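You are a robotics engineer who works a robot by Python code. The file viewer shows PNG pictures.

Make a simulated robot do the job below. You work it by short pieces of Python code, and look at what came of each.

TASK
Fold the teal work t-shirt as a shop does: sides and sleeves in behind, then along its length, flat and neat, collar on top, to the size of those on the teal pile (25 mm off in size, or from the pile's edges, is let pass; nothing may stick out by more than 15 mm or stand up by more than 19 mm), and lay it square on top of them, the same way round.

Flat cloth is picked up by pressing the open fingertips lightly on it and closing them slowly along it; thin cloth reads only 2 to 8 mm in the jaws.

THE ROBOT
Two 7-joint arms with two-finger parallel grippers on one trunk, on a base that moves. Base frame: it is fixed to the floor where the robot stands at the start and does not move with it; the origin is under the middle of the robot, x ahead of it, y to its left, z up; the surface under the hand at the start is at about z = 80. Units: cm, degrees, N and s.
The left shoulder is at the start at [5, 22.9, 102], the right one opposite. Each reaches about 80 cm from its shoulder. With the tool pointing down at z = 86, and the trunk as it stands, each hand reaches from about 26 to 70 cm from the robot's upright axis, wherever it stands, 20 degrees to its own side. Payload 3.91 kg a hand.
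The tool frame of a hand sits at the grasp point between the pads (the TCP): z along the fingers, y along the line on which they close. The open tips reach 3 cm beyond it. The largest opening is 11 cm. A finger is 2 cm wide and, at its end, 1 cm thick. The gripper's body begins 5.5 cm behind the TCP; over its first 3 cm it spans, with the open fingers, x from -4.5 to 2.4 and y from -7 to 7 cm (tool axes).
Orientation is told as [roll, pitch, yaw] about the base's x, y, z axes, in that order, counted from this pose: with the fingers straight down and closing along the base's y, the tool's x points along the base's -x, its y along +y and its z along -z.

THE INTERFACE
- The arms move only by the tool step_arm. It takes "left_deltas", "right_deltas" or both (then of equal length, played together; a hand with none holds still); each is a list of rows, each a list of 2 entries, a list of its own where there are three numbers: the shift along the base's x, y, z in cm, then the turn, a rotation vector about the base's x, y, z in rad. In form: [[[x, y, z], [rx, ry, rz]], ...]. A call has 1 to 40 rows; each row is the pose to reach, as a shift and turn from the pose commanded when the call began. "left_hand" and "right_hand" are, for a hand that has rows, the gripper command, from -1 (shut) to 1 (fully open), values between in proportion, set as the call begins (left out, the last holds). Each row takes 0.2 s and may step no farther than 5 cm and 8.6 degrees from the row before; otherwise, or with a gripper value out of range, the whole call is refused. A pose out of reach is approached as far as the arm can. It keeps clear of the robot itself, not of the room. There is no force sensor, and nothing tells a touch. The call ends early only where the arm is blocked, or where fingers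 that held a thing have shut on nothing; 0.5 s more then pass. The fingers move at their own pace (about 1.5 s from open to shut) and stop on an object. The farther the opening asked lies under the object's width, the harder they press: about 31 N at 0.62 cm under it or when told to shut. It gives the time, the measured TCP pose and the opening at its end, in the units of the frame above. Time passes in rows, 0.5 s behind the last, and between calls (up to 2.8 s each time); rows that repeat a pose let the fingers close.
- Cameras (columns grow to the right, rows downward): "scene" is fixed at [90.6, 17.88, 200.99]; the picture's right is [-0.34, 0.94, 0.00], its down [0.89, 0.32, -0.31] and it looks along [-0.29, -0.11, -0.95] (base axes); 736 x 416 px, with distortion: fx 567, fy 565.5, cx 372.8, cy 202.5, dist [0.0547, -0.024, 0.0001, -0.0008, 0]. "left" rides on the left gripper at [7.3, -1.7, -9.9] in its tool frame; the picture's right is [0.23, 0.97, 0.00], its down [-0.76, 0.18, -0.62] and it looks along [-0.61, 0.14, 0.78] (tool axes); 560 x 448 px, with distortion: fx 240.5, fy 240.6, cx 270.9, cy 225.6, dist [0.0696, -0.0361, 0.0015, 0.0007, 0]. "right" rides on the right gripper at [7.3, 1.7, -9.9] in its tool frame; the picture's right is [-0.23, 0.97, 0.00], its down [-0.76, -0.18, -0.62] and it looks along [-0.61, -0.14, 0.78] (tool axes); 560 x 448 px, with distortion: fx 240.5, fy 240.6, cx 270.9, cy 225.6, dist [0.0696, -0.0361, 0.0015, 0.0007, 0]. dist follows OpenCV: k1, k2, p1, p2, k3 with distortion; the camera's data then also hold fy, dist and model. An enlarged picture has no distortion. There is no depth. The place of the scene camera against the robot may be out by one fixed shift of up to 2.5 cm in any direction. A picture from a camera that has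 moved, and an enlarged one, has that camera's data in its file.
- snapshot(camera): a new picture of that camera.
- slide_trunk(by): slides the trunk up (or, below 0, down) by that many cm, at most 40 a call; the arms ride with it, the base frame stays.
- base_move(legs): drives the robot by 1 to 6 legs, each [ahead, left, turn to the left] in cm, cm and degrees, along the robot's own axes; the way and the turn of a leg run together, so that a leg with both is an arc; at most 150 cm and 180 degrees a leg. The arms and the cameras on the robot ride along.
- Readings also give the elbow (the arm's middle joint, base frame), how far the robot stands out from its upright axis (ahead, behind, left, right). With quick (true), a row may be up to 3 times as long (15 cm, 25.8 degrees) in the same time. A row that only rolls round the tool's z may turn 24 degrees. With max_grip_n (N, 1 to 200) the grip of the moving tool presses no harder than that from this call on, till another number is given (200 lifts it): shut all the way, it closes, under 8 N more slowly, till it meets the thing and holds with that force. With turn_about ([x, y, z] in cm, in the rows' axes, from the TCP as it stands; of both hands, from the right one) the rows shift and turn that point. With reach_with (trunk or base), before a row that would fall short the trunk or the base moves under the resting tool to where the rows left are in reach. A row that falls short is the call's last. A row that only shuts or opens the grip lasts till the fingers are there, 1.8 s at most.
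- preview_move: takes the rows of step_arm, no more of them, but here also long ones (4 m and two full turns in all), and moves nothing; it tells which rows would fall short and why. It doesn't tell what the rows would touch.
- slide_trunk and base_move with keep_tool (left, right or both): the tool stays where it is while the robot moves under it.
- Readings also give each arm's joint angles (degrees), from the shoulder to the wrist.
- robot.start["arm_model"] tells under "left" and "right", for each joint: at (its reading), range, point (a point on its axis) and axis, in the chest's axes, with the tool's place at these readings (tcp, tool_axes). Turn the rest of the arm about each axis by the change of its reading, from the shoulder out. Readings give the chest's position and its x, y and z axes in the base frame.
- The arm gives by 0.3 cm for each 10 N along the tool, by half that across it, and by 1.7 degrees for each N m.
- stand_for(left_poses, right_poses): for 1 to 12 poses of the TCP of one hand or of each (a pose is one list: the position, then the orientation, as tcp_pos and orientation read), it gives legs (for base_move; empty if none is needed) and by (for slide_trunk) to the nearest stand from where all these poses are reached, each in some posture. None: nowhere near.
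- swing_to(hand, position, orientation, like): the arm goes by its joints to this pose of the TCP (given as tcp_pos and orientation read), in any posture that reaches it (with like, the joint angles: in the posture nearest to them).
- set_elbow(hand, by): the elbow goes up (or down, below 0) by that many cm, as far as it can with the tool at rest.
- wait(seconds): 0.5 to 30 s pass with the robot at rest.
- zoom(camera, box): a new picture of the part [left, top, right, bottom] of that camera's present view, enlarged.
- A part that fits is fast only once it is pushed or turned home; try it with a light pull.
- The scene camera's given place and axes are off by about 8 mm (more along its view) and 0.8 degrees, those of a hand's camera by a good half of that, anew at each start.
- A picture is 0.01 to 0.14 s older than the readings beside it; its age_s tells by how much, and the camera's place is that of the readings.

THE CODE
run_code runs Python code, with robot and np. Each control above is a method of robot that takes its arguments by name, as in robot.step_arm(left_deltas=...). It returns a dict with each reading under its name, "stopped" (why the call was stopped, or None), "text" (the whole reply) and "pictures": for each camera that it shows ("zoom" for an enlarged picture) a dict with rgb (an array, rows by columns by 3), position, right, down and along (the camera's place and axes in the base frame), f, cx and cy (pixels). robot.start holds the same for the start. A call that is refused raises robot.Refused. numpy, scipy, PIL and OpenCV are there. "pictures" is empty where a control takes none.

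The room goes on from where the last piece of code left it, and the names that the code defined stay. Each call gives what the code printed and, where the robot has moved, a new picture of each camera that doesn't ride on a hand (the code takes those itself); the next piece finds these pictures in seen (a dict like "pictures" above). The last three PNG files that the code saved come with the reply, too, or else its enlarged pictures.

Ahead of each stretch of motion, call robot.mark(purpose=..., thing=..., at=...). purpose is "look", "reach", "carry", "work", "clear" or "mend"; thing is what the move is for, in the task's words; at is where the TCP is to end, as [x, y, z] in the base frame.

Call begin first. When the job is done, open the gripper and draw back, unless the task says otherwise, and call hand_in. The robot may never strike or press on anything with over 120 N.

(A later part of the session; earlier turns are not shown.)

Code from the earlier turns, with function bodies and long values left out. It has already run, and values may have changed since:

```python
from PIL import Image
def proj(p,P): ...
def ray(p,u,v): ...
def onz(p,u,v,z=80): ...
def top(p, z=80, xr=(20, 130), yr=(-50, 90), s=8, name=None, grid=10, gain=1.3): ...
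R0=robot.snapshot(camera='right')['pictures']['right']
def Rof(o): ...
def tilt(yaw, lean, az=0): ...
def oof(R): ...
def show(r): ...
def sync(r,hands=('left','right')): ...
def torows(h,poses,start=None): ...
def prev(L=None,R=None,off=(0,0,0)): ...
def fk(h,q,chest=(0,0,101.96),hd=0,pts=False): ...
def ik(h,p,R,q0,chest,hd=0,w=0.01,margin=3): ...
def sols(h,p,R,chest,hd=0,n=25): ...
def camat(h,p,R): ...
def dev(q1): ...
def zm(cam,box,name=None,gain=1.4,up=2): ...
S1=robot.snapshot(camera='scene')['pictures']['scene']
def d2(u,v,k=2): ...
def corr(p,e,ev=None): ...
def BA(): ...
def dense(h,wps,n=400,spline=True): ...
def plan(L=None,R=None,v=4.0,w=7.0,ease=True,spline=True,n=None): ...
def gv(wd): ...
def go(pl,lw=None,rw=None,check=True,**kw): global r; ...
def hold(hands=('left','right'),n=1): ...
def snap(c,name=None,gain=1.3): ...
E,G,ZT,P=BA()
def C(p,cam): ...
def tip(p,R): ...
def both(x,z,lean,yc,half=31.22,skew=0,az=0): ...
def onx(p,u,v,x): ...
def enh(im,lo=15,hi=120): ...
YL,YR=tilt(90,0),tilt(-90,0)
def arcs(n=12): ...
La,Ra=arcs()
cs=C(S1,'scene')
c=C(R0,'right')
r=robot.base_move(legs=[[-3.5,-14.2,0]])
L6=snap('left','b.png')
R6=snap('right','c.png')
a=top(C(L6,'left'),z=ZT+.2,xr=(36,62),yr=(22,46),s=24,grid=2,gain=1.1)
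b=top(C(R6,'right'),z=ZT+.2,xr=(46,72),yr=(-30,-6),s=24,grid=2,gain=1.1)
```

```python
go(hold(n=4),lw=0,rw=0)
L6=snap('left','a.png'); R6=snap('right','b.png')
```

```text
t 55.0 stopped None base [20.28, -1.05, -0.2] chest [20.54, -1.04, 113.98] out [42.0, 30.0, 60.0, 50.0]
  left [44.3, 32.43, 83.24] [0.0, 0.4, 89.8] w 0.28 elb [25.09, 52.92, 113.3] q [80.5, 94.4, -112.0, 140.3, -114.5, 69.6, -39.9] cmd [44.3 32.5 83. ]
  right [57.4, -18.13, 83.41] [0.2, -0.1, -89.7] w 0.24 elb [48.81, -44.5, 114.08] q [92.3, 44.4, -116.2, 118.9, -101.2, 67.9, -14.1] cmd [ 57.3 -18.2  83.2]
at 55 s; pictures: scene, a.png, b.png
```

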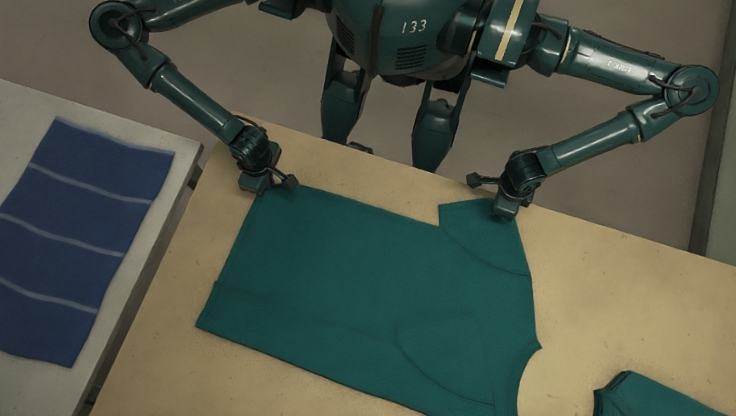

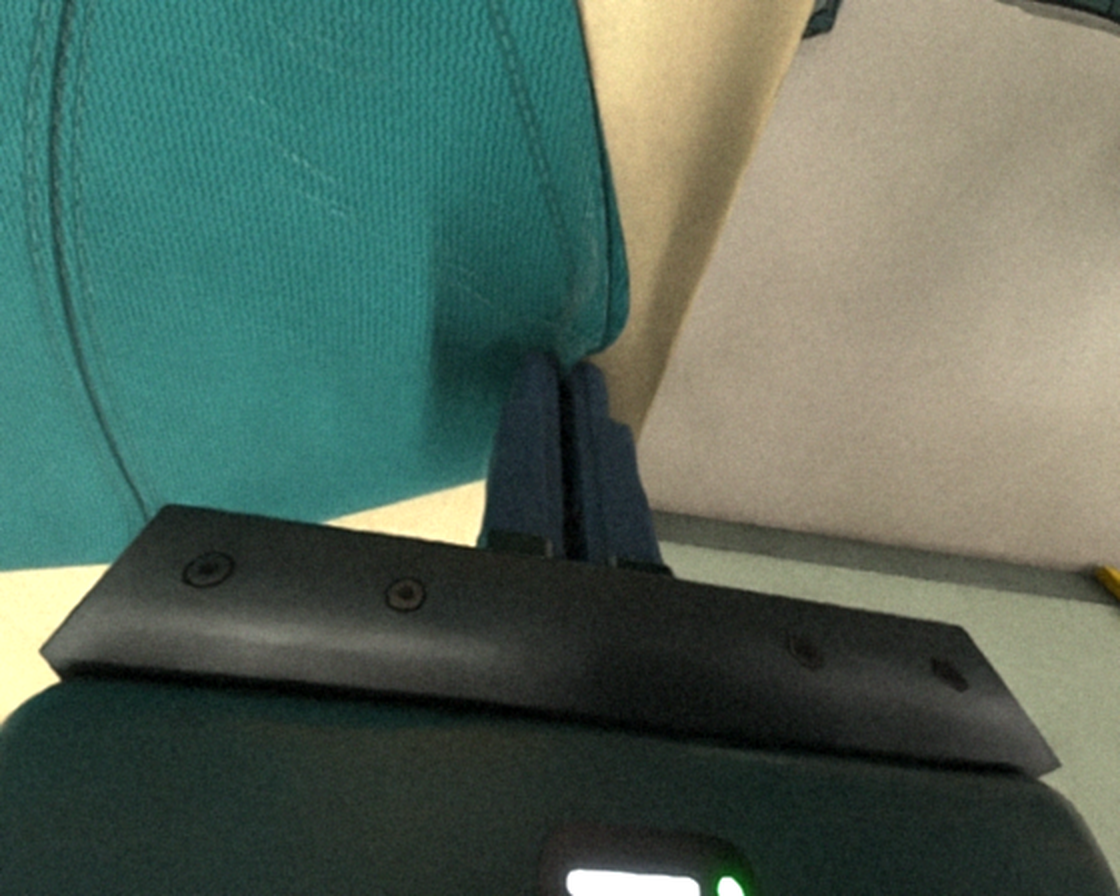

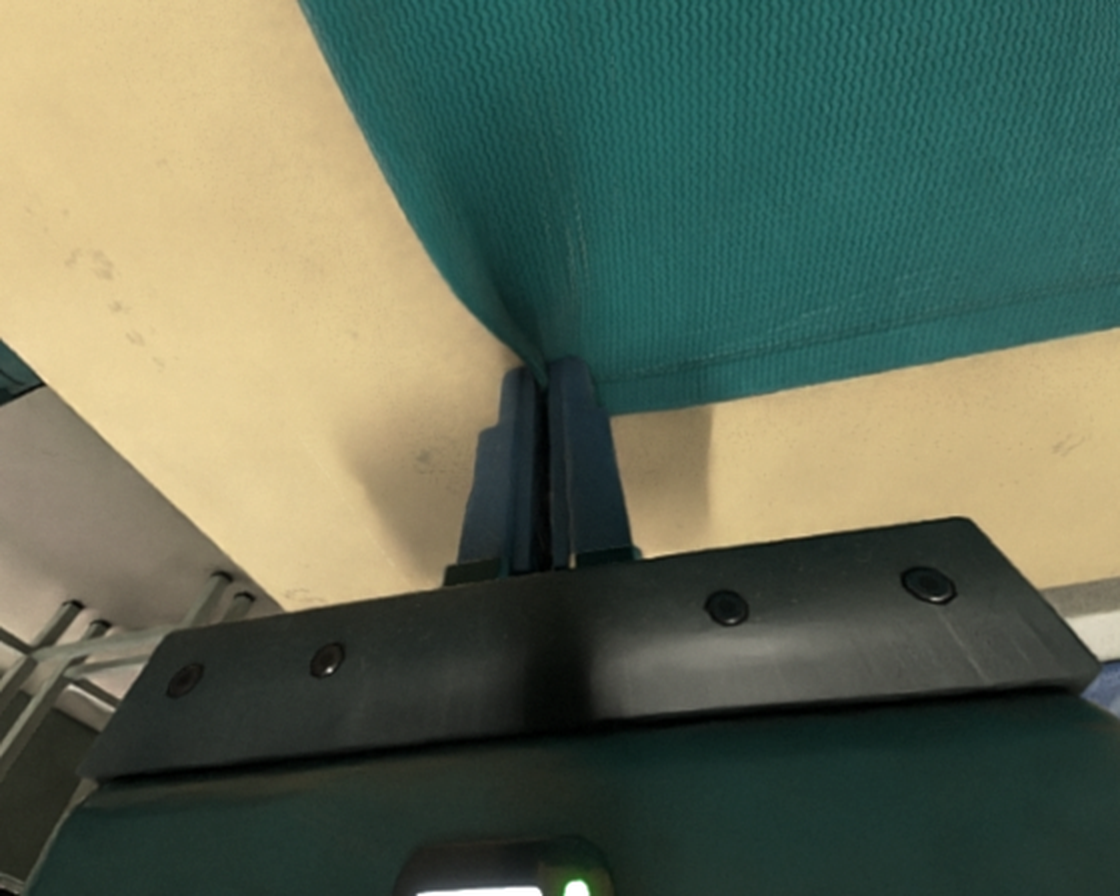

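```python
def tealmask(im):
    f=im.astype(float); return ((f[...,1]-f[...,0])/(f.sum(-1)+20)>0.13)
def edges_x(p,ys,z=None,xr=(35,105)):
    z=z or ZT+.5; s=10; t=top(p,z=z,xr=xr,yr=(-40,110),s=s,grid=0,gain=1); m=tealmask(t); o=[]
    for y in ys:
        c=m[:,int(round((110-y)*s))]; i=np.where(c)[0]
        o.append((y,round(xr[1]-i.max()/s,1),round(xr[1]-i.min()/s,1)) if len(i) else None)
    return o
S3=snap('scene'); print(edges_x(C(S3,'scene'),[-18,-10,0,10,20,28],xr=(45,100)))
print(onz(C(S3,'scene'),542,348,ZT+.3))
```

```text
[(-18, np.float64(58.5), np.float64(91.4)), (-10, np.float64(55.1), np.float64(91.5)), (0, np.float64(54.4), np.float64(91.5)), (10, np.float64(54.1), np.float64(91.6)), (20, np.float64(48.5), np.float64(91.3)), (28, np.float64(45.1), np.float64(90.9))]
[70.65561105 49.25463679 80.61734933]
at 55 s; pictures: none, as the robot has not moved
```

```python
def arcs(n=16):
    L=[];R=[]
    for k in range(1,n+1):
        u=k/n; s=0.6*u+0.4*(1-np.cos(np.pi*u))/2; th=np.pi*s; c=-np.cos(th); sn=np.sin(th)
        m=0.8*(1+c)/2+0.2*s
        L.append(tip([44.3+(82.6-44.3)*m,32.5,80.2+16.8*sn+1.8*s],tilt(90,3*s*s)))
        R.append(tip([57.3+(70.3-57.3)*m,-18.2-0.4*s,80.4+6.2*sn+1.6*s],tilt(-90,-25*s*s)))
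    return L,R
La,Ra=arcs(18)
robot.mark(purpose='work',thing='teal work t-shirt',at=La[-1][0].round(1).tolist())
go({'left':La,'right':Ra})
S3=snap('scene'); print(edges_x(C(S3,'scene'),[-10,0,10,20,28],xr=(45,100)))
top(C(S3,'scene'),z=ZT+.5,xr=(45,100),yr=(-30,60),s=14,name='a.png',grid=5,gain=1.6)
L7=snap('left','b.png'); R7=snap('right','c.png')
```

```text
t 59.1 stopped None base [20.28, -1.05, -0.2] chest [20.55, -1.02, 114.05] out [67.0, 30.0, 44.0, 39.0]
  left [82.45, 32.49, 84.99] [-2.8, 0.0, 90.0] w 0.28 elb [52.51, 37.03, 110.19] q [82.4, 33.2, -96.8, 45.7, -87.6, 75.0, -77.1] cmd [82.44 32.5  85.  ]
  right [71.51, -18.54, 84.74] [-24.9, -0.1, -90.0] w 0.24 elb [54.99, -33.19, 111.29] q [85.9, 20.5, -108.4, 56.3, -68.1, 92.2, -57.2] cmd [ 71.57 -18.6   84.72]
[(-10, np.float64(63.8), np.float64(91.5)), (0, np.float64(63.8), np.float64(91.5)), (10, np.float64(64.3), np.float64(91.6)), (20, np.float64(64.6), np.float64(91.3)), (28, np.float64(64.6), np.float64(90.9))]
at 59 s; pictures: scene, a.png, b.png, c.png
```

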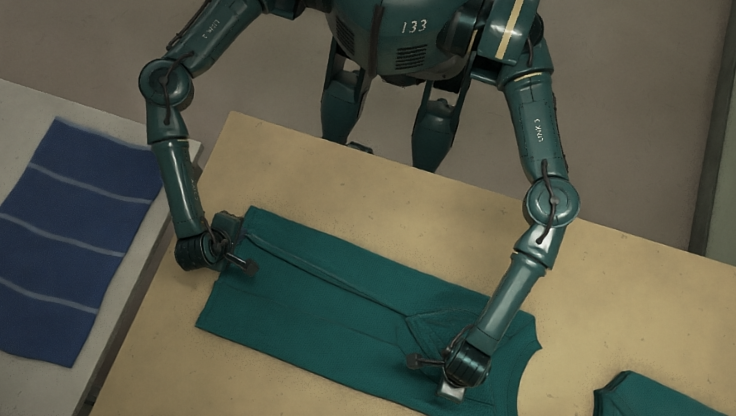

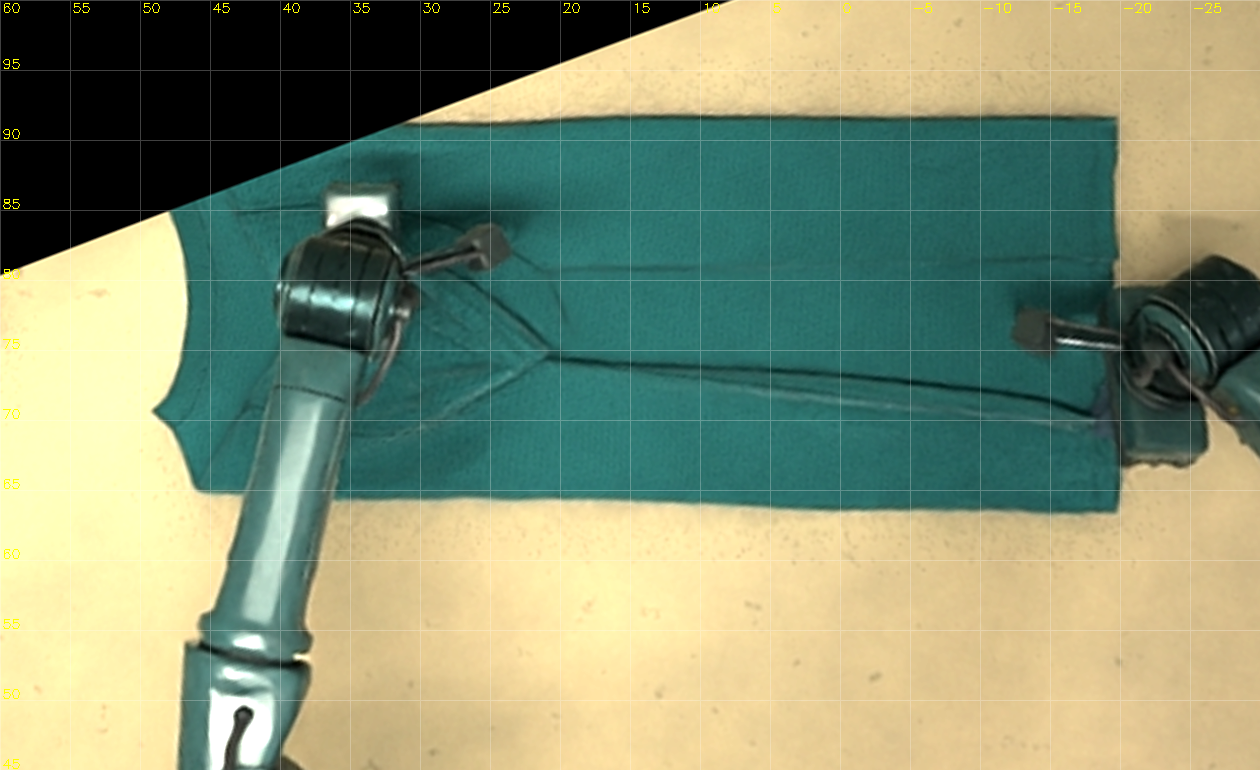

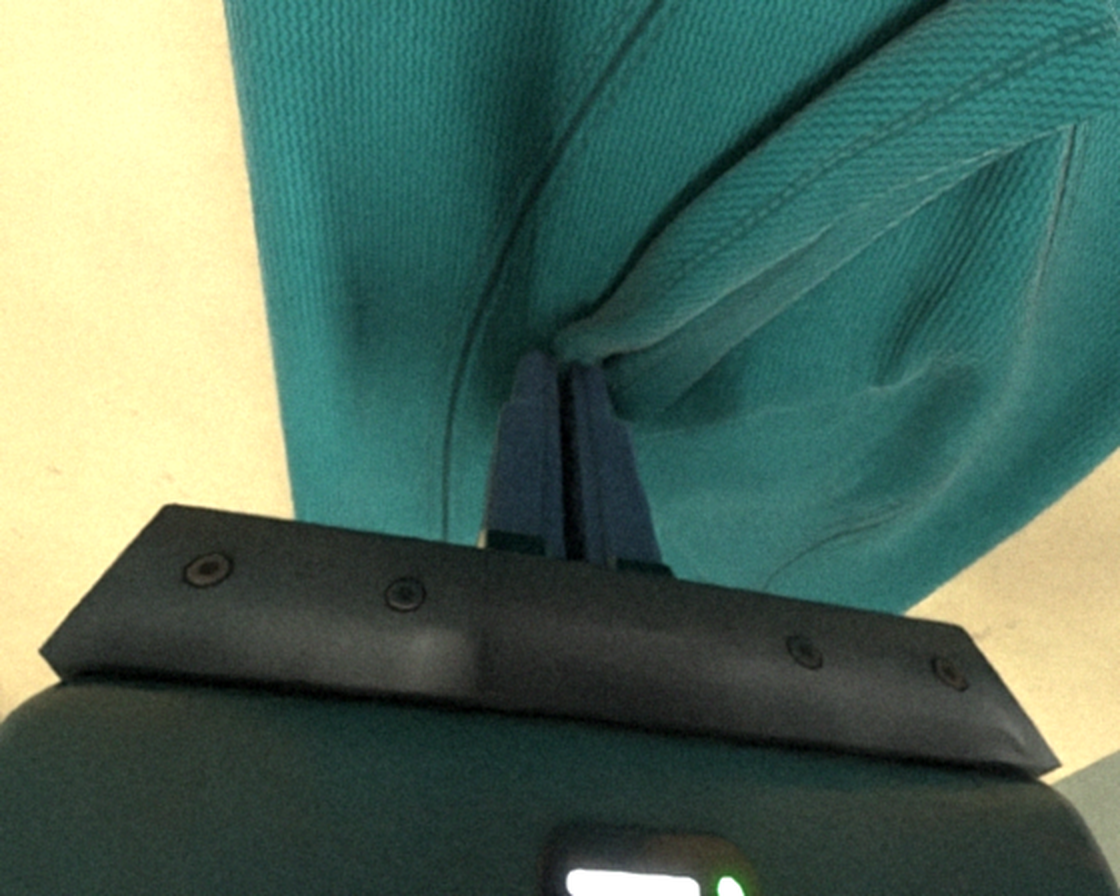

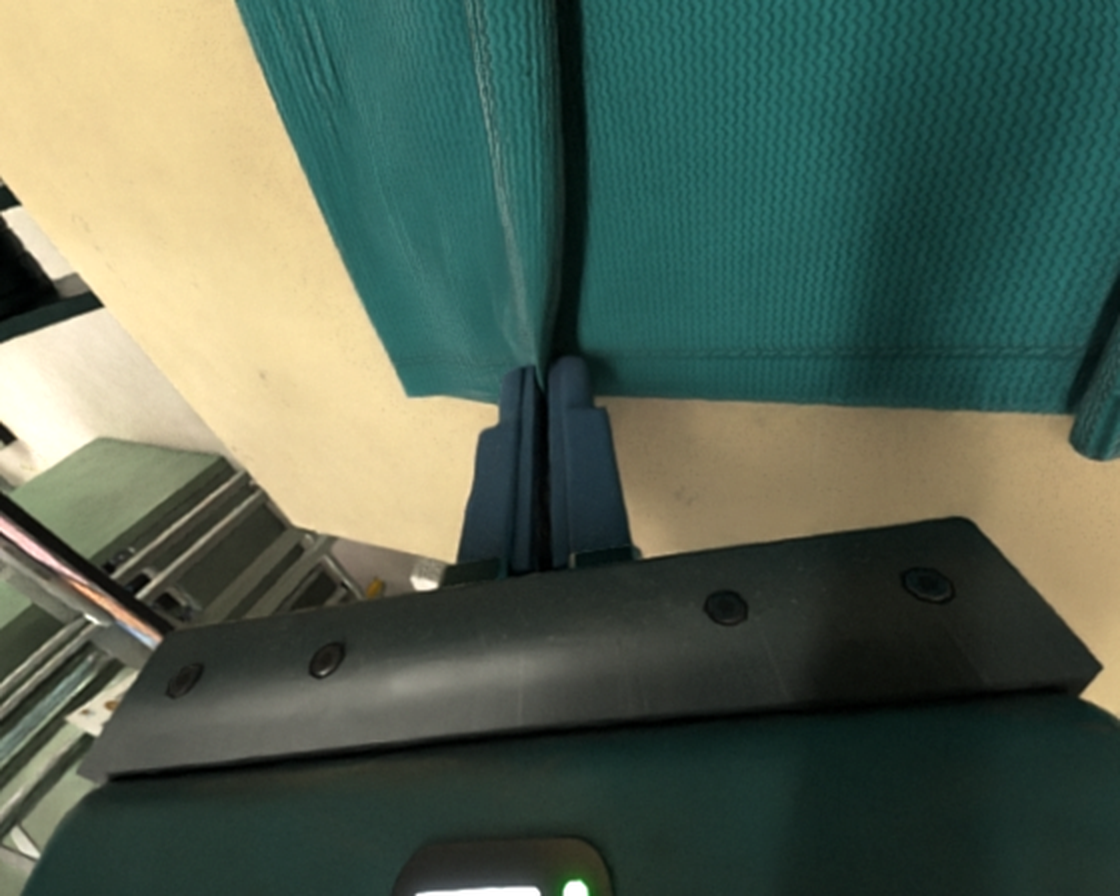

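```python
zm('scene',[370,270,560,400],'a.png',gain=2.2); zm('left',[260,0,560,240],'b.png',gain=1.5); zm('scene',[190,190,420,340],'c.png',gain=2.2);
```

```text
at 59 s; pictures: a.png, b.png, c.png
```

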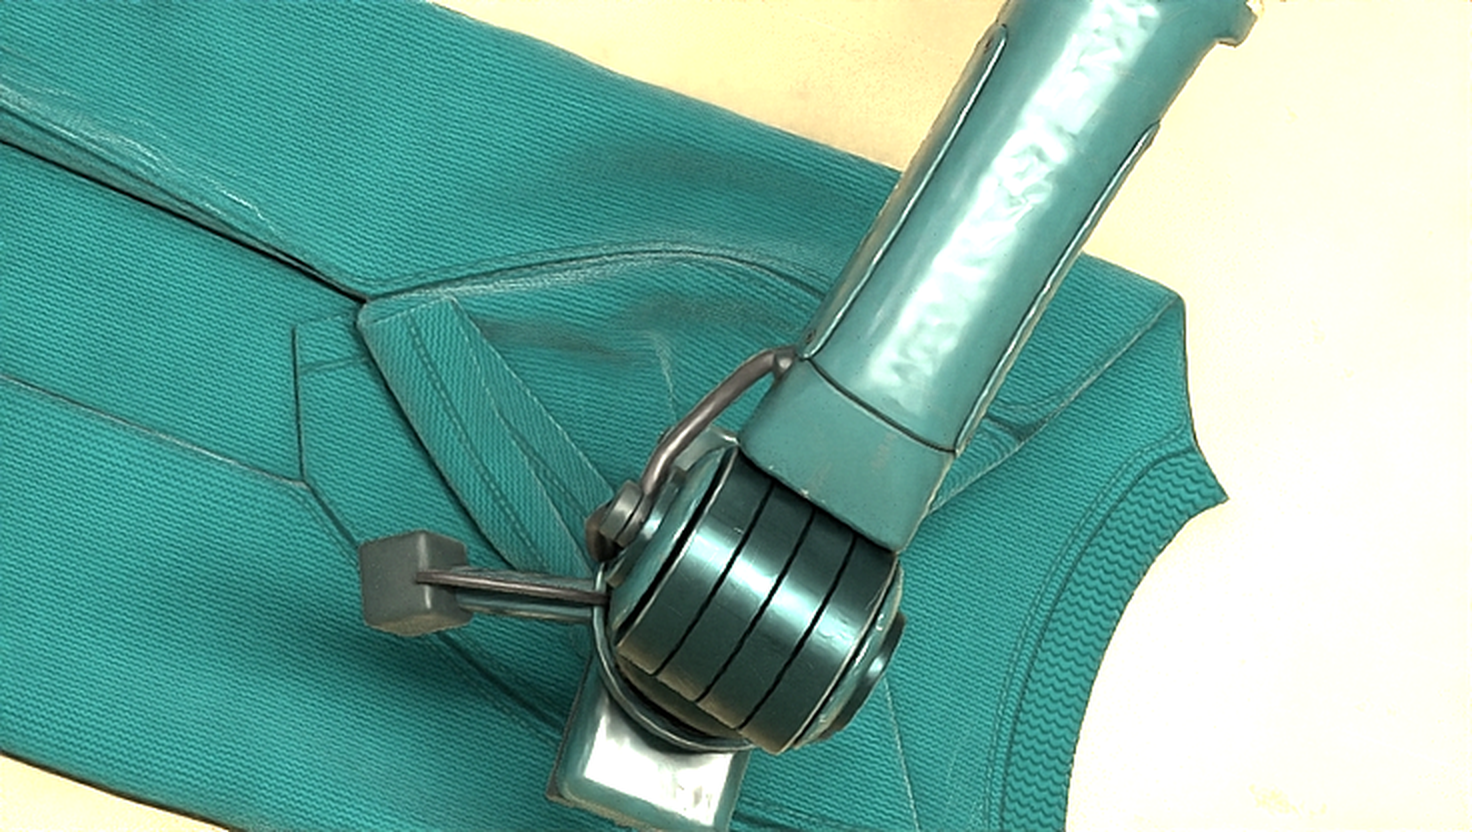

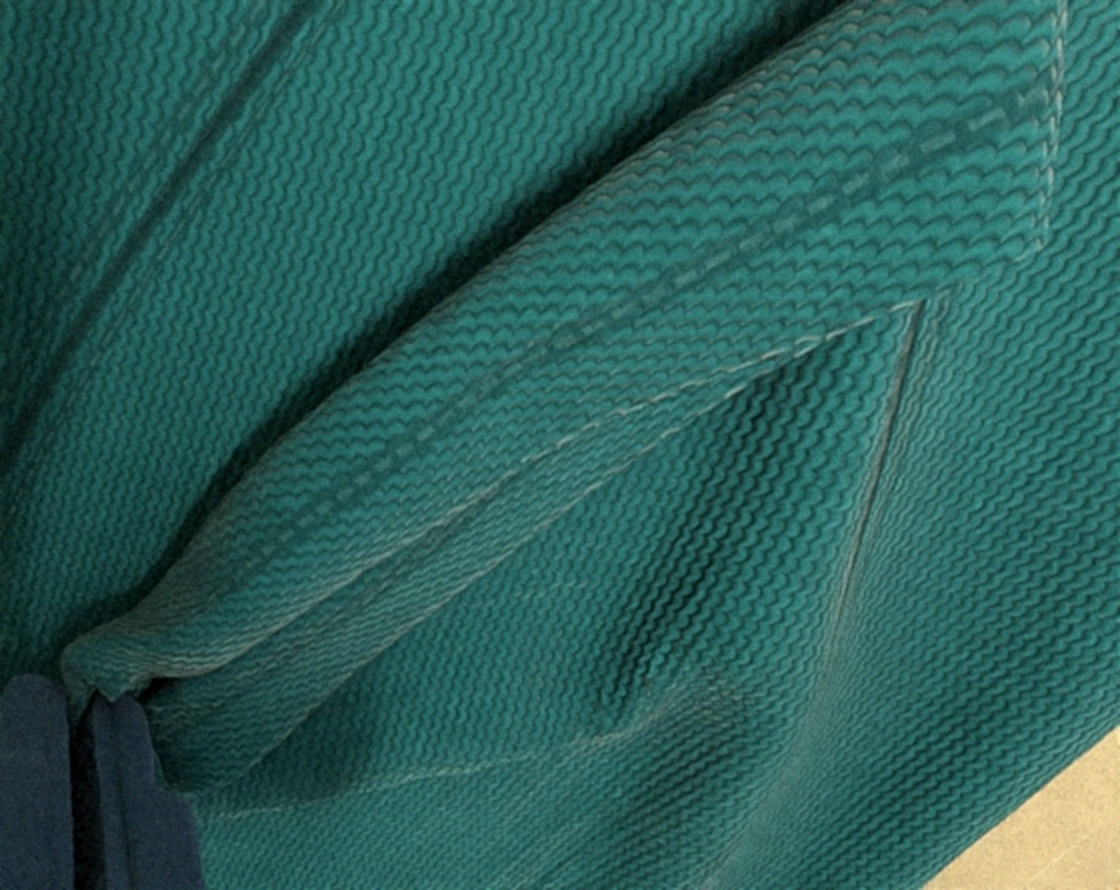

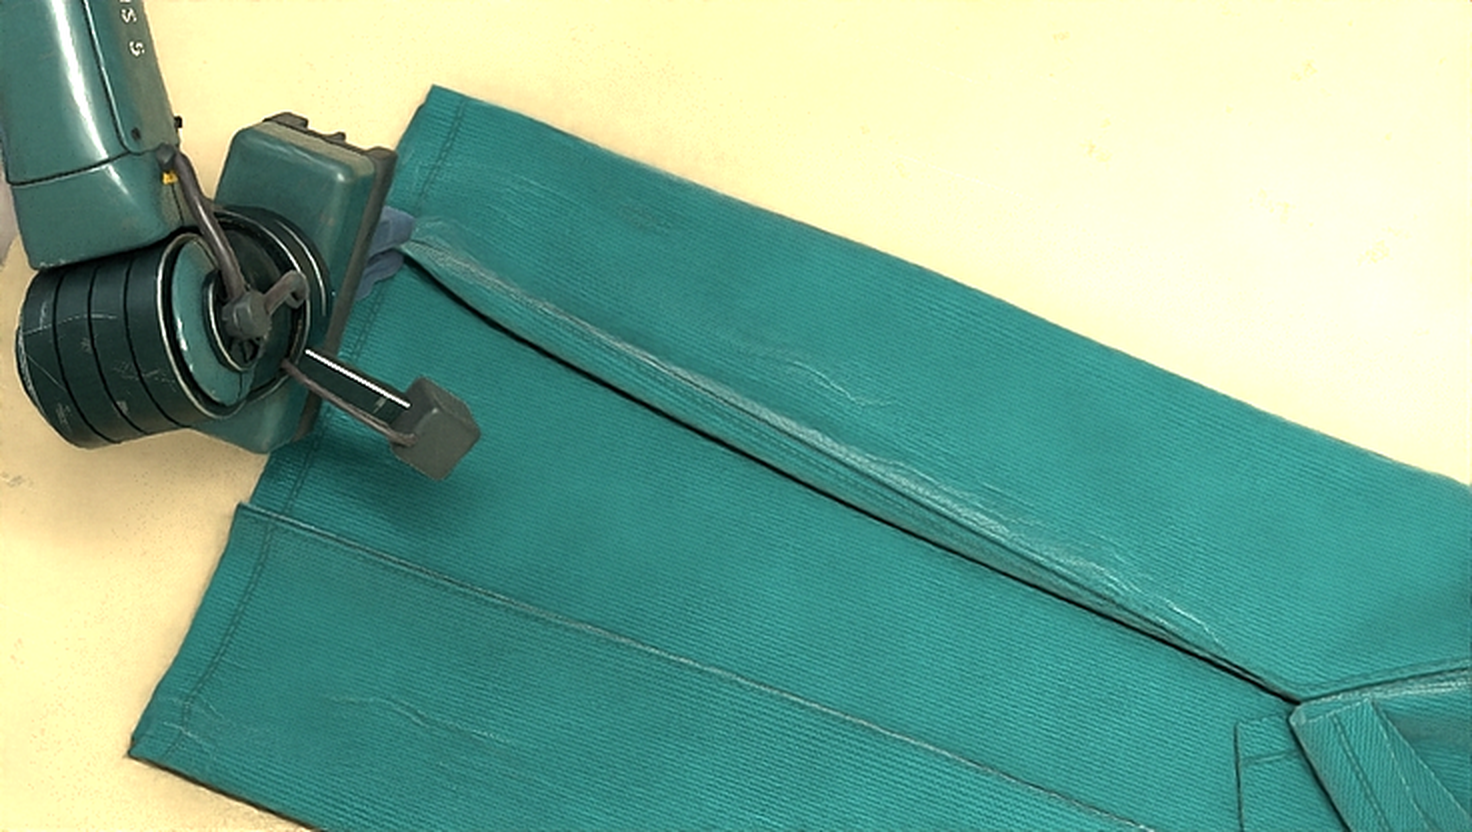

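```python
go({'left':[tip([82.3,32.5,81.8],tilt(90,3))],'right':[tip([71.3,-18.6,81.7],tilt(-90,-30))]})
robot.mark(purpose='clear',thing='teal work t-shirt',at=[84,32.5,92])
L=[tip(p,tilt(90,l)) for p,l in [([82.8,32.5,81.8],3),([83.6,32.5,81.8],5),([84.6,32.5,81.9],8),([85.8,32.5,82.1],11),([86.8,32.5,83],14),([86.5,32.5,86],15),([84,32.5,90],13)]]
R=[tip(p,tilt(-90,l)) for p,l in [([71.6,-18.6,82.0],-29),([72.3,-18.6,82.3],-26),([73.3,-18.6,82.4],-21),([74.5,-18.6,82.3],-15),([75.6,-18.6,82.8],-9),([76,-19,86],-4),([76,-20,90],0)]]
go({'left':L,'right':R},lw=4,rw=4)
S3=snap('scene'); print(edges_x(C(S3,'scene'),[-10,0,10,20,28],xr=(45,100)))
top(C(S3,'scene'),z=ZT+.5,xr=(45,100),yr=(-30,60),s=14,name='a.png',grid=5,gain=1.6)
L7=snap('left','b.png'); R7=snap('right','c.png')
```

```text
t 59.8 stopped None base [20.29, -1.05, -0.2] chest [20.55, -1.03, 114.06] out [68.0, 30.0, 44.0, 35.0]
  left [82.13, 32.48, 84.78] [-2.8, -0.1, 90.0] w 0.28 elb [52.31, 37.4, 110.22] q [82.3, 34.0, -96.9, 47.3, -87.8, 74.6, -76.2] cmd [82.14 32.5  84.8 ]
  right [72.81, -18.6, 84.24] [-30.3, -0.1, -90.0] w 0.24 elb [55.79, -29.21, 109.6] q [82.8, 13.1, -108.4, 39.8, -66.2, 99.4, -65.2] cmd [ 72.8 -18.6  84.3]
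t 61.6 stopped None base [20.28, -1.05, -0.2] chest [20.59, -1.01, 114.03] out [67.0, 30.0, 48.0, 44.0]
  left [83.27, 32.55, 92.89] [-13.3, 0.2, 90.0] w 3.95 elb [50.09, 41.01, 113.91] q [90.1, 42.0, -95.6, 62.1, -92.0, 72.6, -68.9] cmd [83.33 32.5  92.92]
  right [76.0, -19.96, 92.95] [0.1, 0.3, -89.9] w 3.95 elb [52.7, -38.29, 117.72] q [99.1, 30.8, -109.2, 75.6, -78.4, 77.8, -48.2] cmd [ 76. -20.  93.]
[(-10, np.float64(63.9), np.float64(91.5)), (0, np.float64(63.8), np.float64(91.4)), (10, np.float64(64.2), np.float64(91.6)), (20, np.float64(64.5), np.float64(91.3)), (28, np.float64(64.6), np.float64(90.9))]
at 62 s; pictures: scene, a.png, b.png, c.png
```

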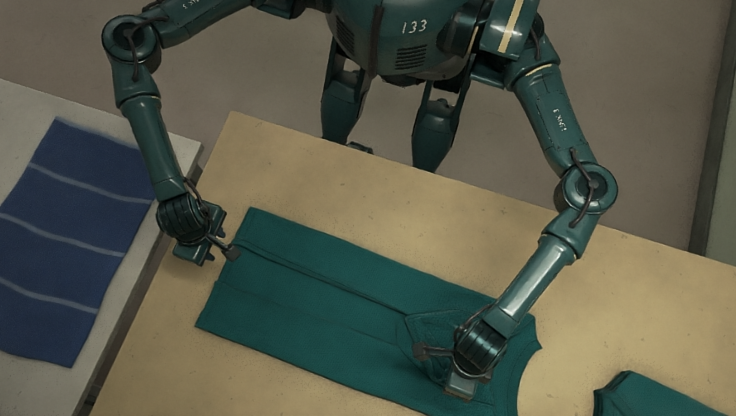

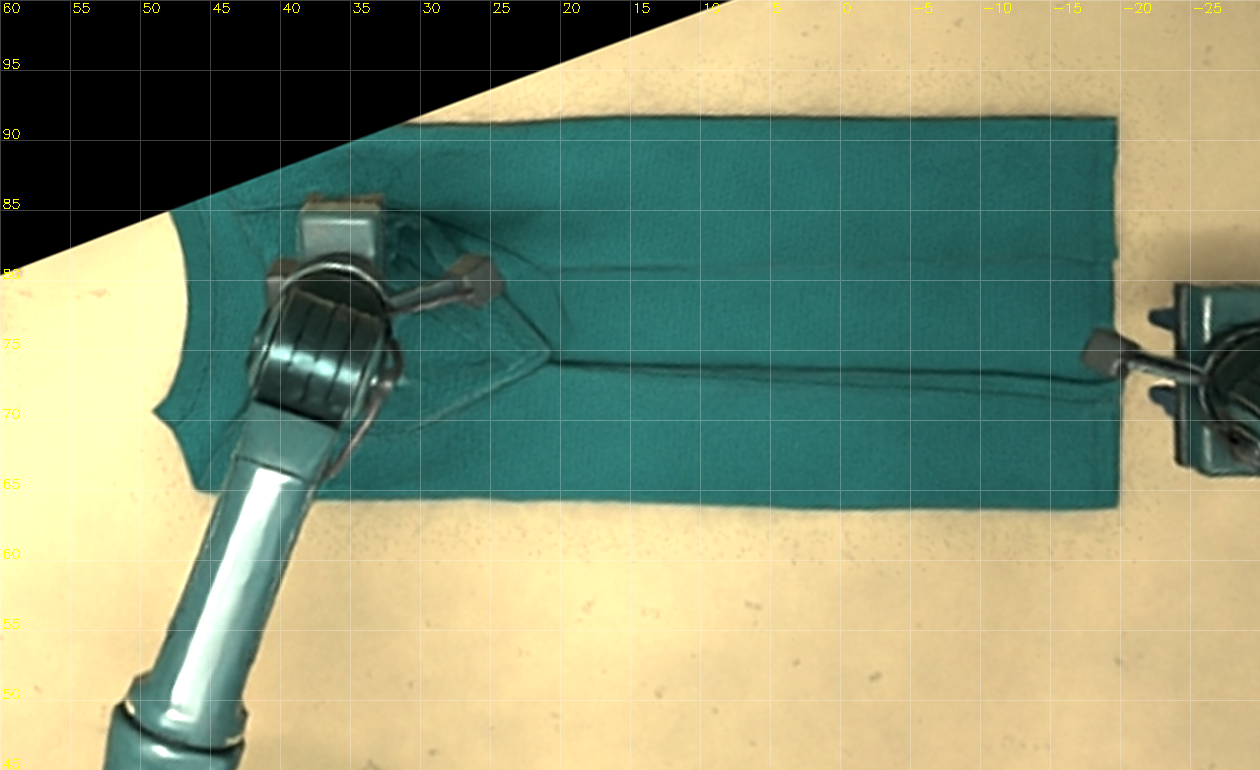

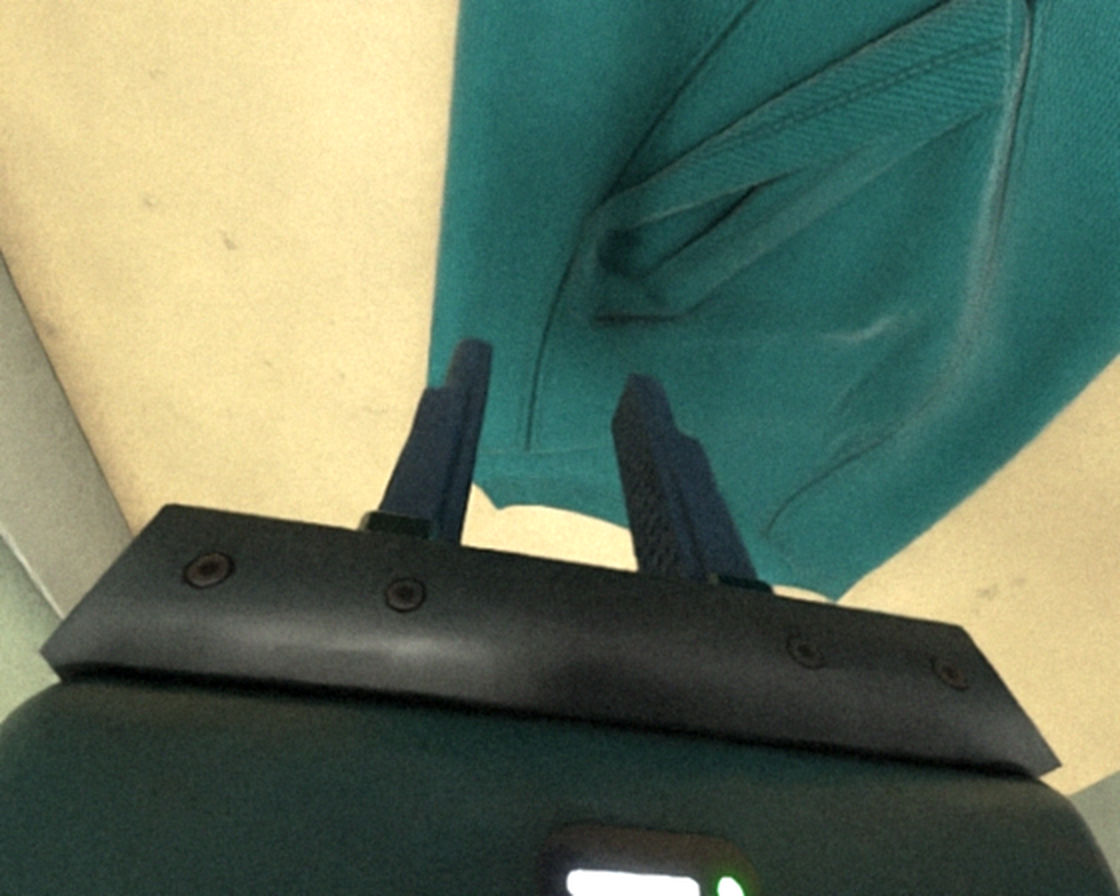

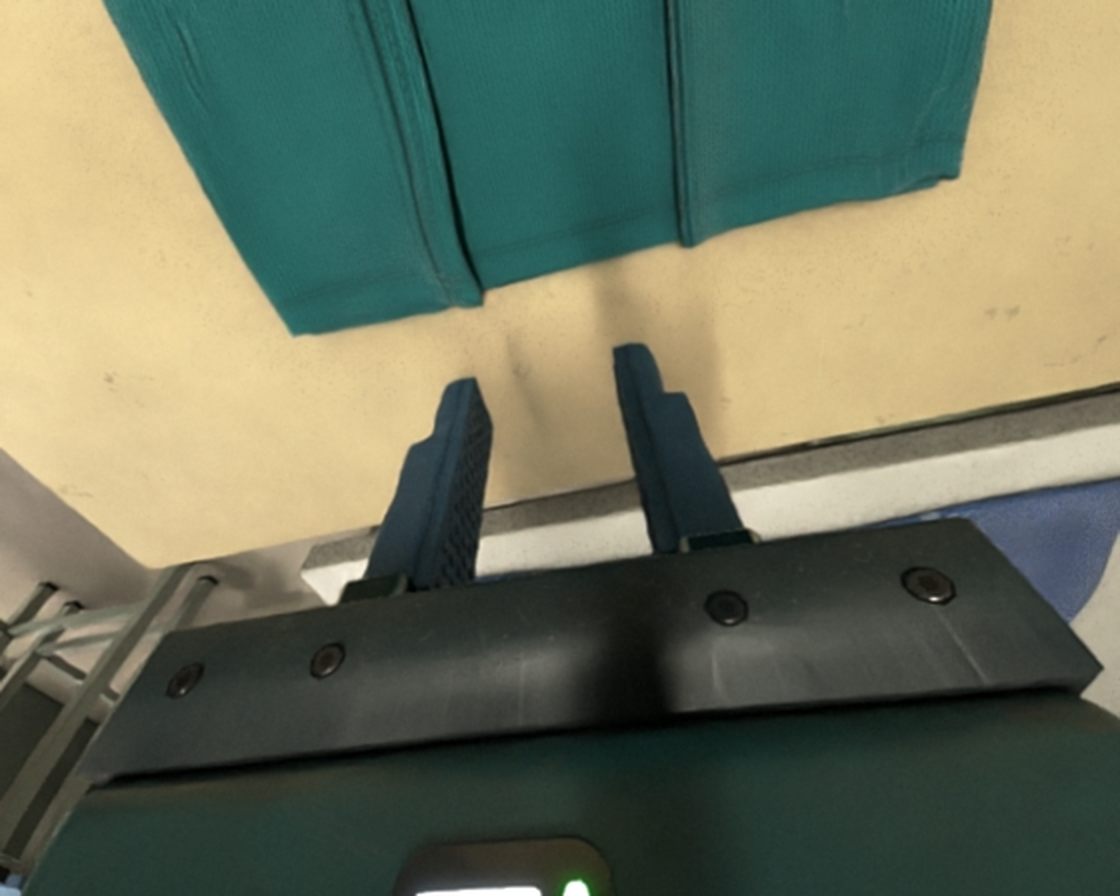

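```python
Za=zm('scene',[380,290,520,400],'a.png',gain=2.2); Zl=zm('left',[270,0,540,216],'b.png',gain=1.6)
a=top(C(Za,'scene'),z=ZT+1,xr=(62,92),yr=(16,44),s=22,grid=2,gain=2.0); b=top(C(Zl,'left'),z=ZT+1,xr=(62,92),yr=(16,44),s=22,grid=2,gain=1.6)
Image.fromarray(np.hstack([a,b])).save('c.png')
```

```text
at 62 s; pictures: a.png, b.png, c.png
```

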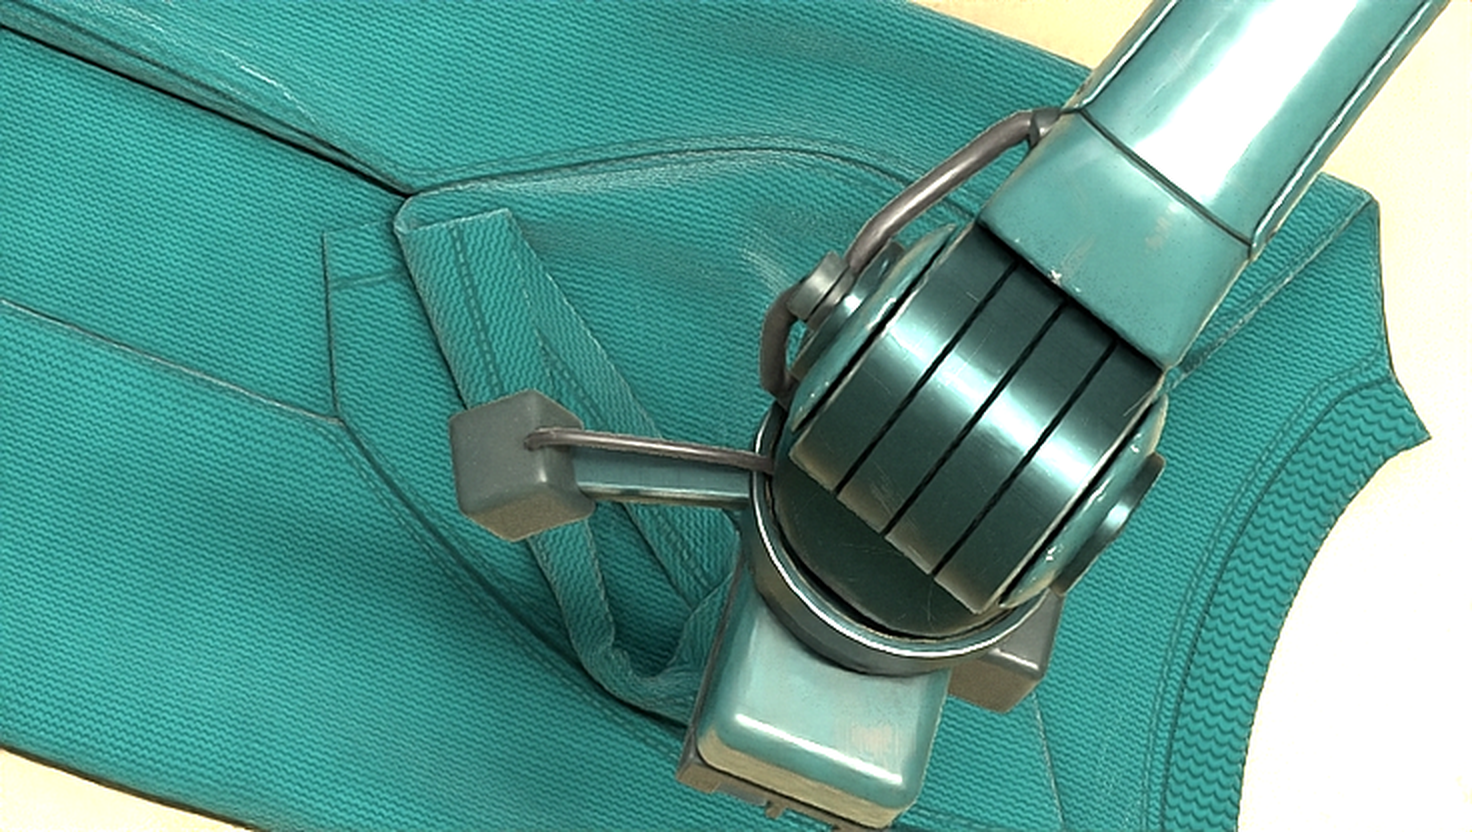

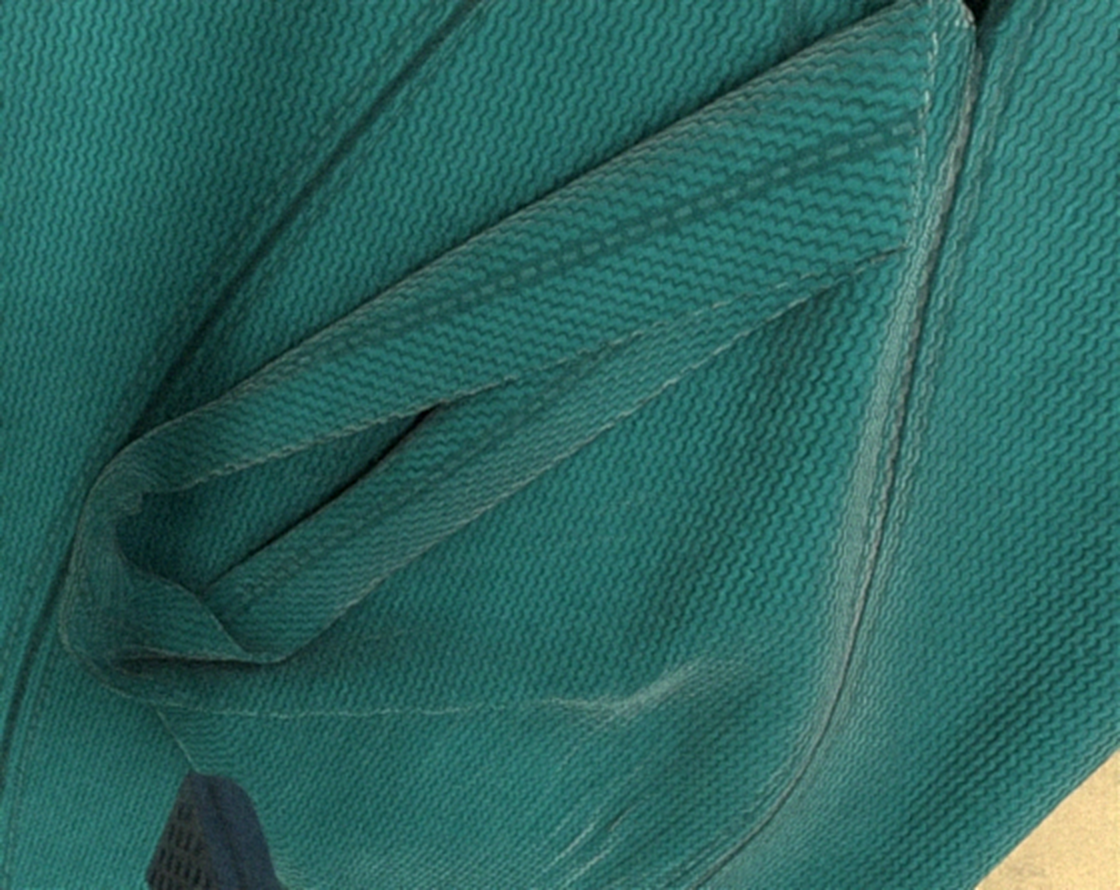

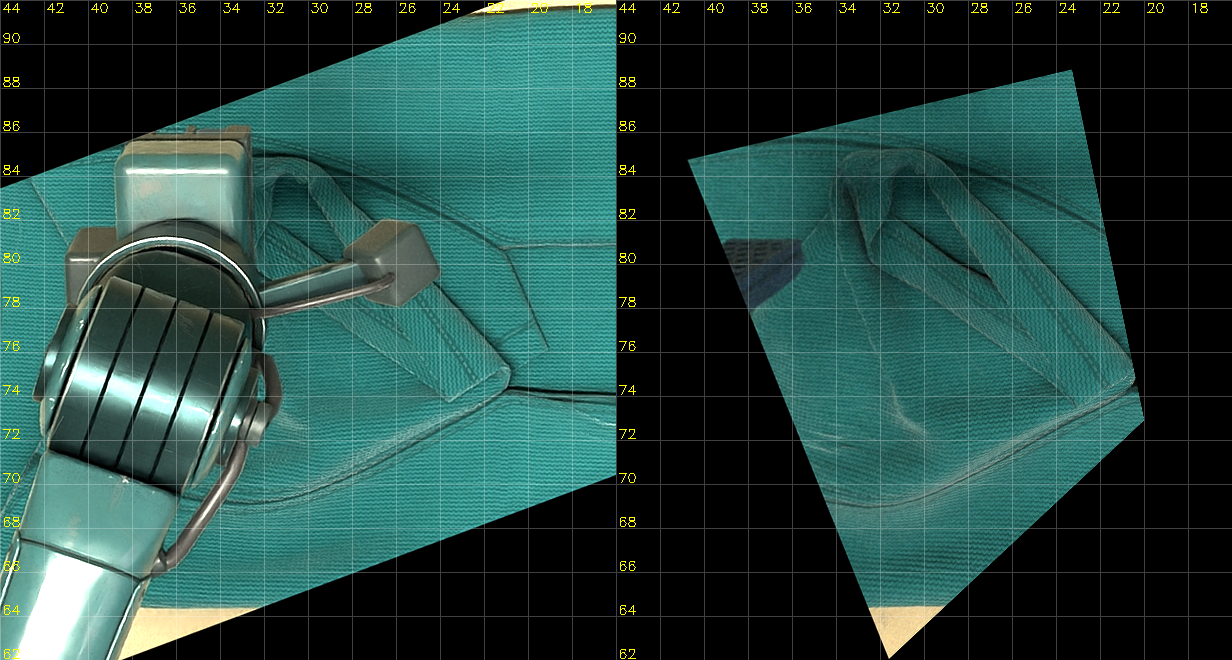

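```python
Zl0=Zl
robot.mark(purpose='mend',thing='sleeve of the teal work t-shirt',at=[85,23.5,85])
RB_=tilt(141,10,-39)
go(plan(L=[tip([77.3,28.3,83.3],RB_)],v=3,w=8),lw=8.6)
Zl=zm('left',[130,40,430,280],'b.png',gain=1.6)
a=top(C(Zl0,'left'),z=ZT+1,xr=(66,92),yr=(16,40),s=24,grid=2,gain=1.6); b=top(C(Zl,'left'),z=ZT+1,xr=(66,92),yr=(16,40),s=24,grid=2,gain=1.6)
Image.fromarray(np.hstack([a,b])).save('c.png')
```

```text
t 63.9 stopped None base [20.28, -1.05, -0.2] chest [20.55, -1.03, 113.85] out [64.0, 30.0, 51.0, 44.0]
  left [76.84, 28.54, 86.22] [-0.1, 10.1, 141.0] w 8.64 elb [47.8, 43.48, 111.4] q [84.4, 48.0, -97.6, 77.2, -89.5, 67.7, -9.6] cmd [76.9  28.63 86.25]
  right [75.98, -20.0, 92.98] [0.0, 0.3, -89.9] w 3.95 elb [52.7, -38.31, 117.59] q [99.3, 30.8, -109.0, 75.5, -78.3, 78.2, -48.3] cmd [ 76. -20.  93.]
at 64 s; pictures: scene, b.png, c.png
```

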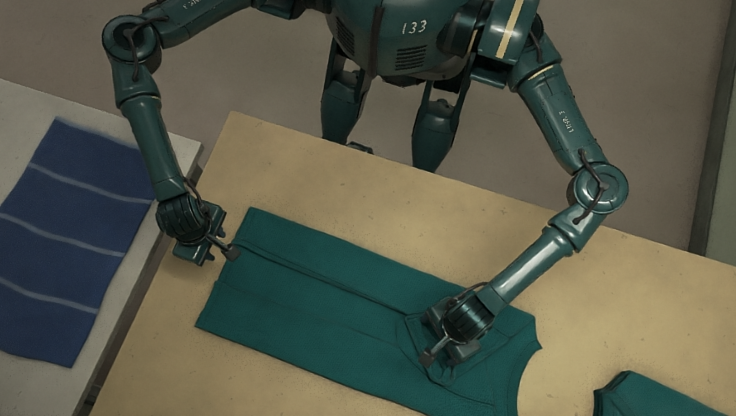

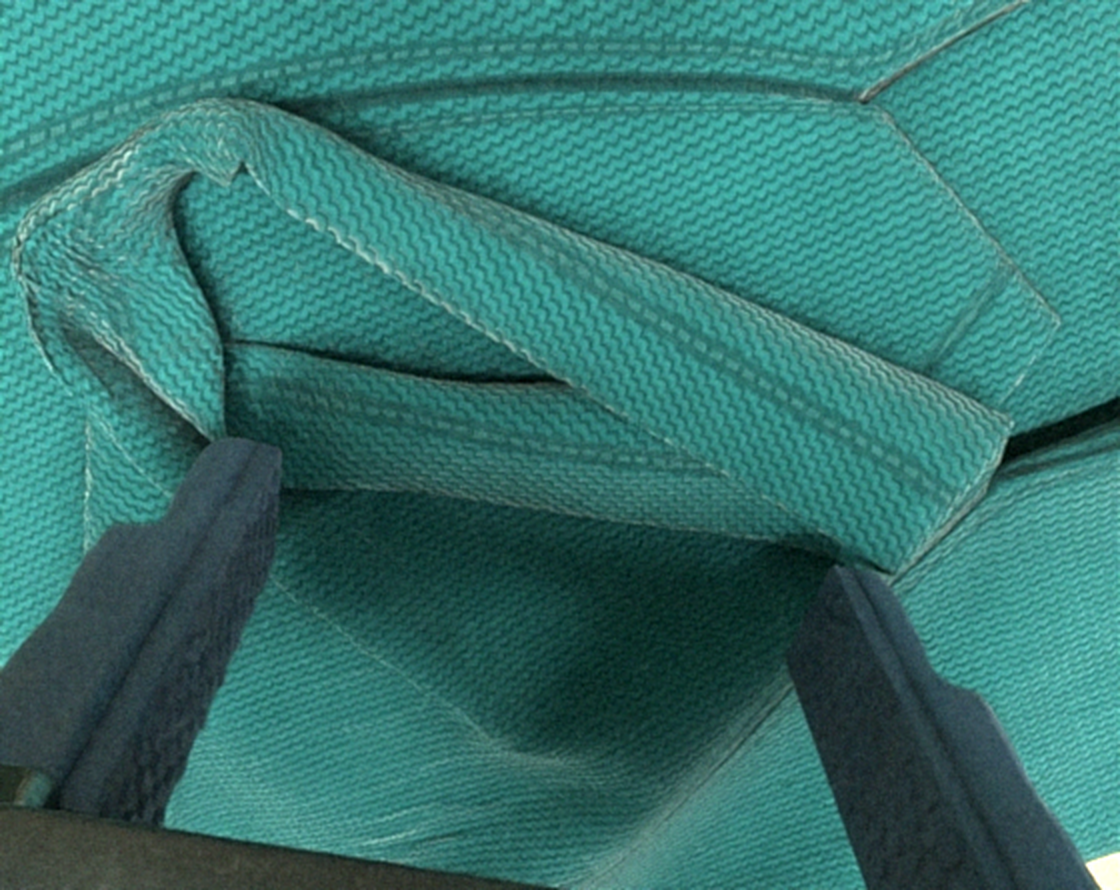

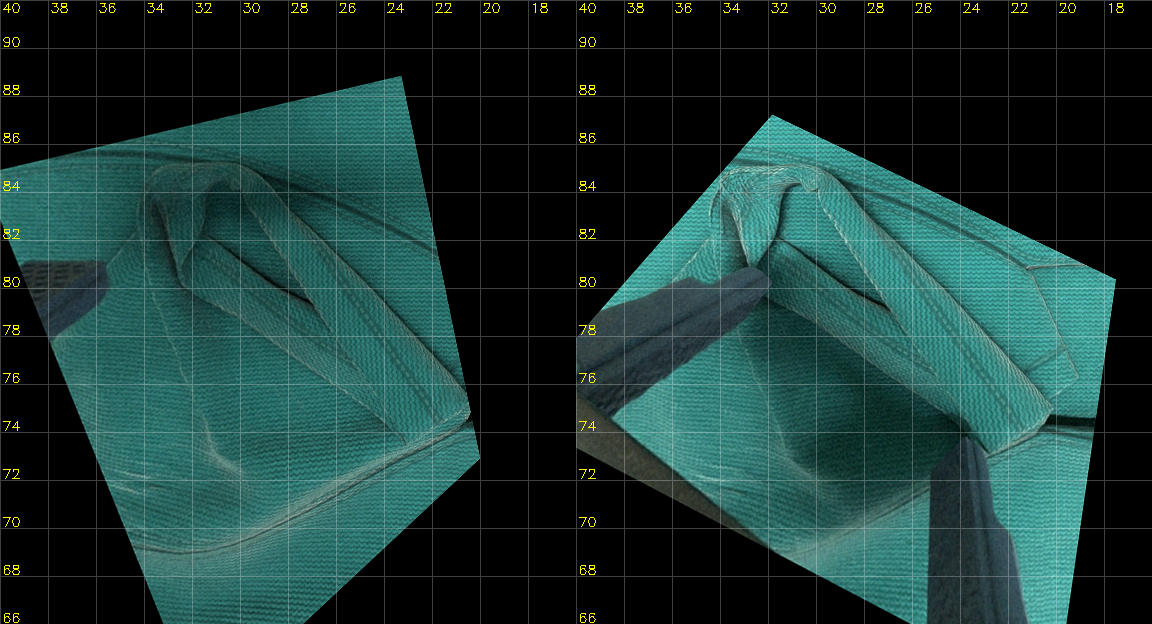

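```python
def tri(obs):
    A=np.zeros((3,3));b=np.zeros(3);rs=[]
    for p,uv in obs:
        d=ray(p,*d2(*uv)); M=np.eye(3)-np.outer(d,d); A+=M; b+=M@p['position']; rs.append((M,p['position']))
    x=np.linalg.solve(A,b); return x.round(2),[round(float(np.linalg.norm(M@(x-o))),2) for M,o in rs]
c0,c1,c2=C(Zl0,'left'),C(Zl,'left'),C(Za,'scene')
print('corner',tri([(c0,(900,250)),(c1,(890,575)),(c2,(510,210))]))
print('cross',tri([(c0,(437,408)),(c1,(572,383))]))
print('inner',tri([(c0,(207,587)),(c1,(228,342))]))
print('notch',tri([(c0,(140,495)),(c1,(238,170))]))
print('Npit',tri([(c1,(862,100)),(c2,(337,417))]))
print('Ncorner',tri([(c1,(1060,323)),(c2,(323,232))]))
print('wrinkle',tri([(c0,(600,705)),(c1,(500,750))]))
```

```text
corner (array([74.16, 23.42, 83.11]), [0.19, 0.12, 0.28])
cross (array([79.83, 26.78, 84.92]), [0.07, 0.07])
inner (array([82.23, 30.68, 84.16]), [0.11, 0.11])
notch (array([84.25, 30.34, 79.96]), [0.02, 0.02])
Npit (array([80.7 , 21.13, 80.98]), [0.09, 0.09])
Ncorner (array([76.17, 19.06, 81.19]), [0.07, 0.07])
wrinkle (array([75.03, 30.28, 84.81]), [0.02, 0.02])
at 64 s; pictures: none, as the robot has not moved
```

```python
RB2=tilt(141,16,-39)
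go(plan(L=[tip([76.0,29.3,82.6],RB_),tip([76.2,29.2,81.7],RB_),tip([80.5,26.3,81.5],tilt(141,12,-39)),tip([86.0,22.9,81.5],RB2),tip([87.0,22.2,83.5],tilt(141,18,-39)),tip([85.5,22,88],tilt(141,18,-39))],v=1.5))
Za=zm('scene',[370,280,560,416],'a.png',gain=2.2); L8=snap('left','b.png')
```

```text
t 67.7 stopped None base [20.28, -1.05, -0.2] chest [20.55, -1.03, 113.84] out [70.0, 30.0, 44.0, 44.0]
  left [84.76, 22.61, 90.89] [-0.1, 18.0, 140.9] w 8.64 elb [52.5, 37.51, 111.8] q [85.9, 34.1, -92.0, 59.5, -86.4, 67.1, -14.4] cmd [84.78 22.58 90.85]
  right [75.98, -19.99, 92.98] [0.0, 0.3, -89.9] w 3.95 elb [52.7, -38.31, 117.59] q [99.3, 30.8, -109.0, 75.5, -78.3, 78.2, -48.3] cmd [ 76. -20.  93.]
at 68 s; pictures: scene, a.png, b.png
```

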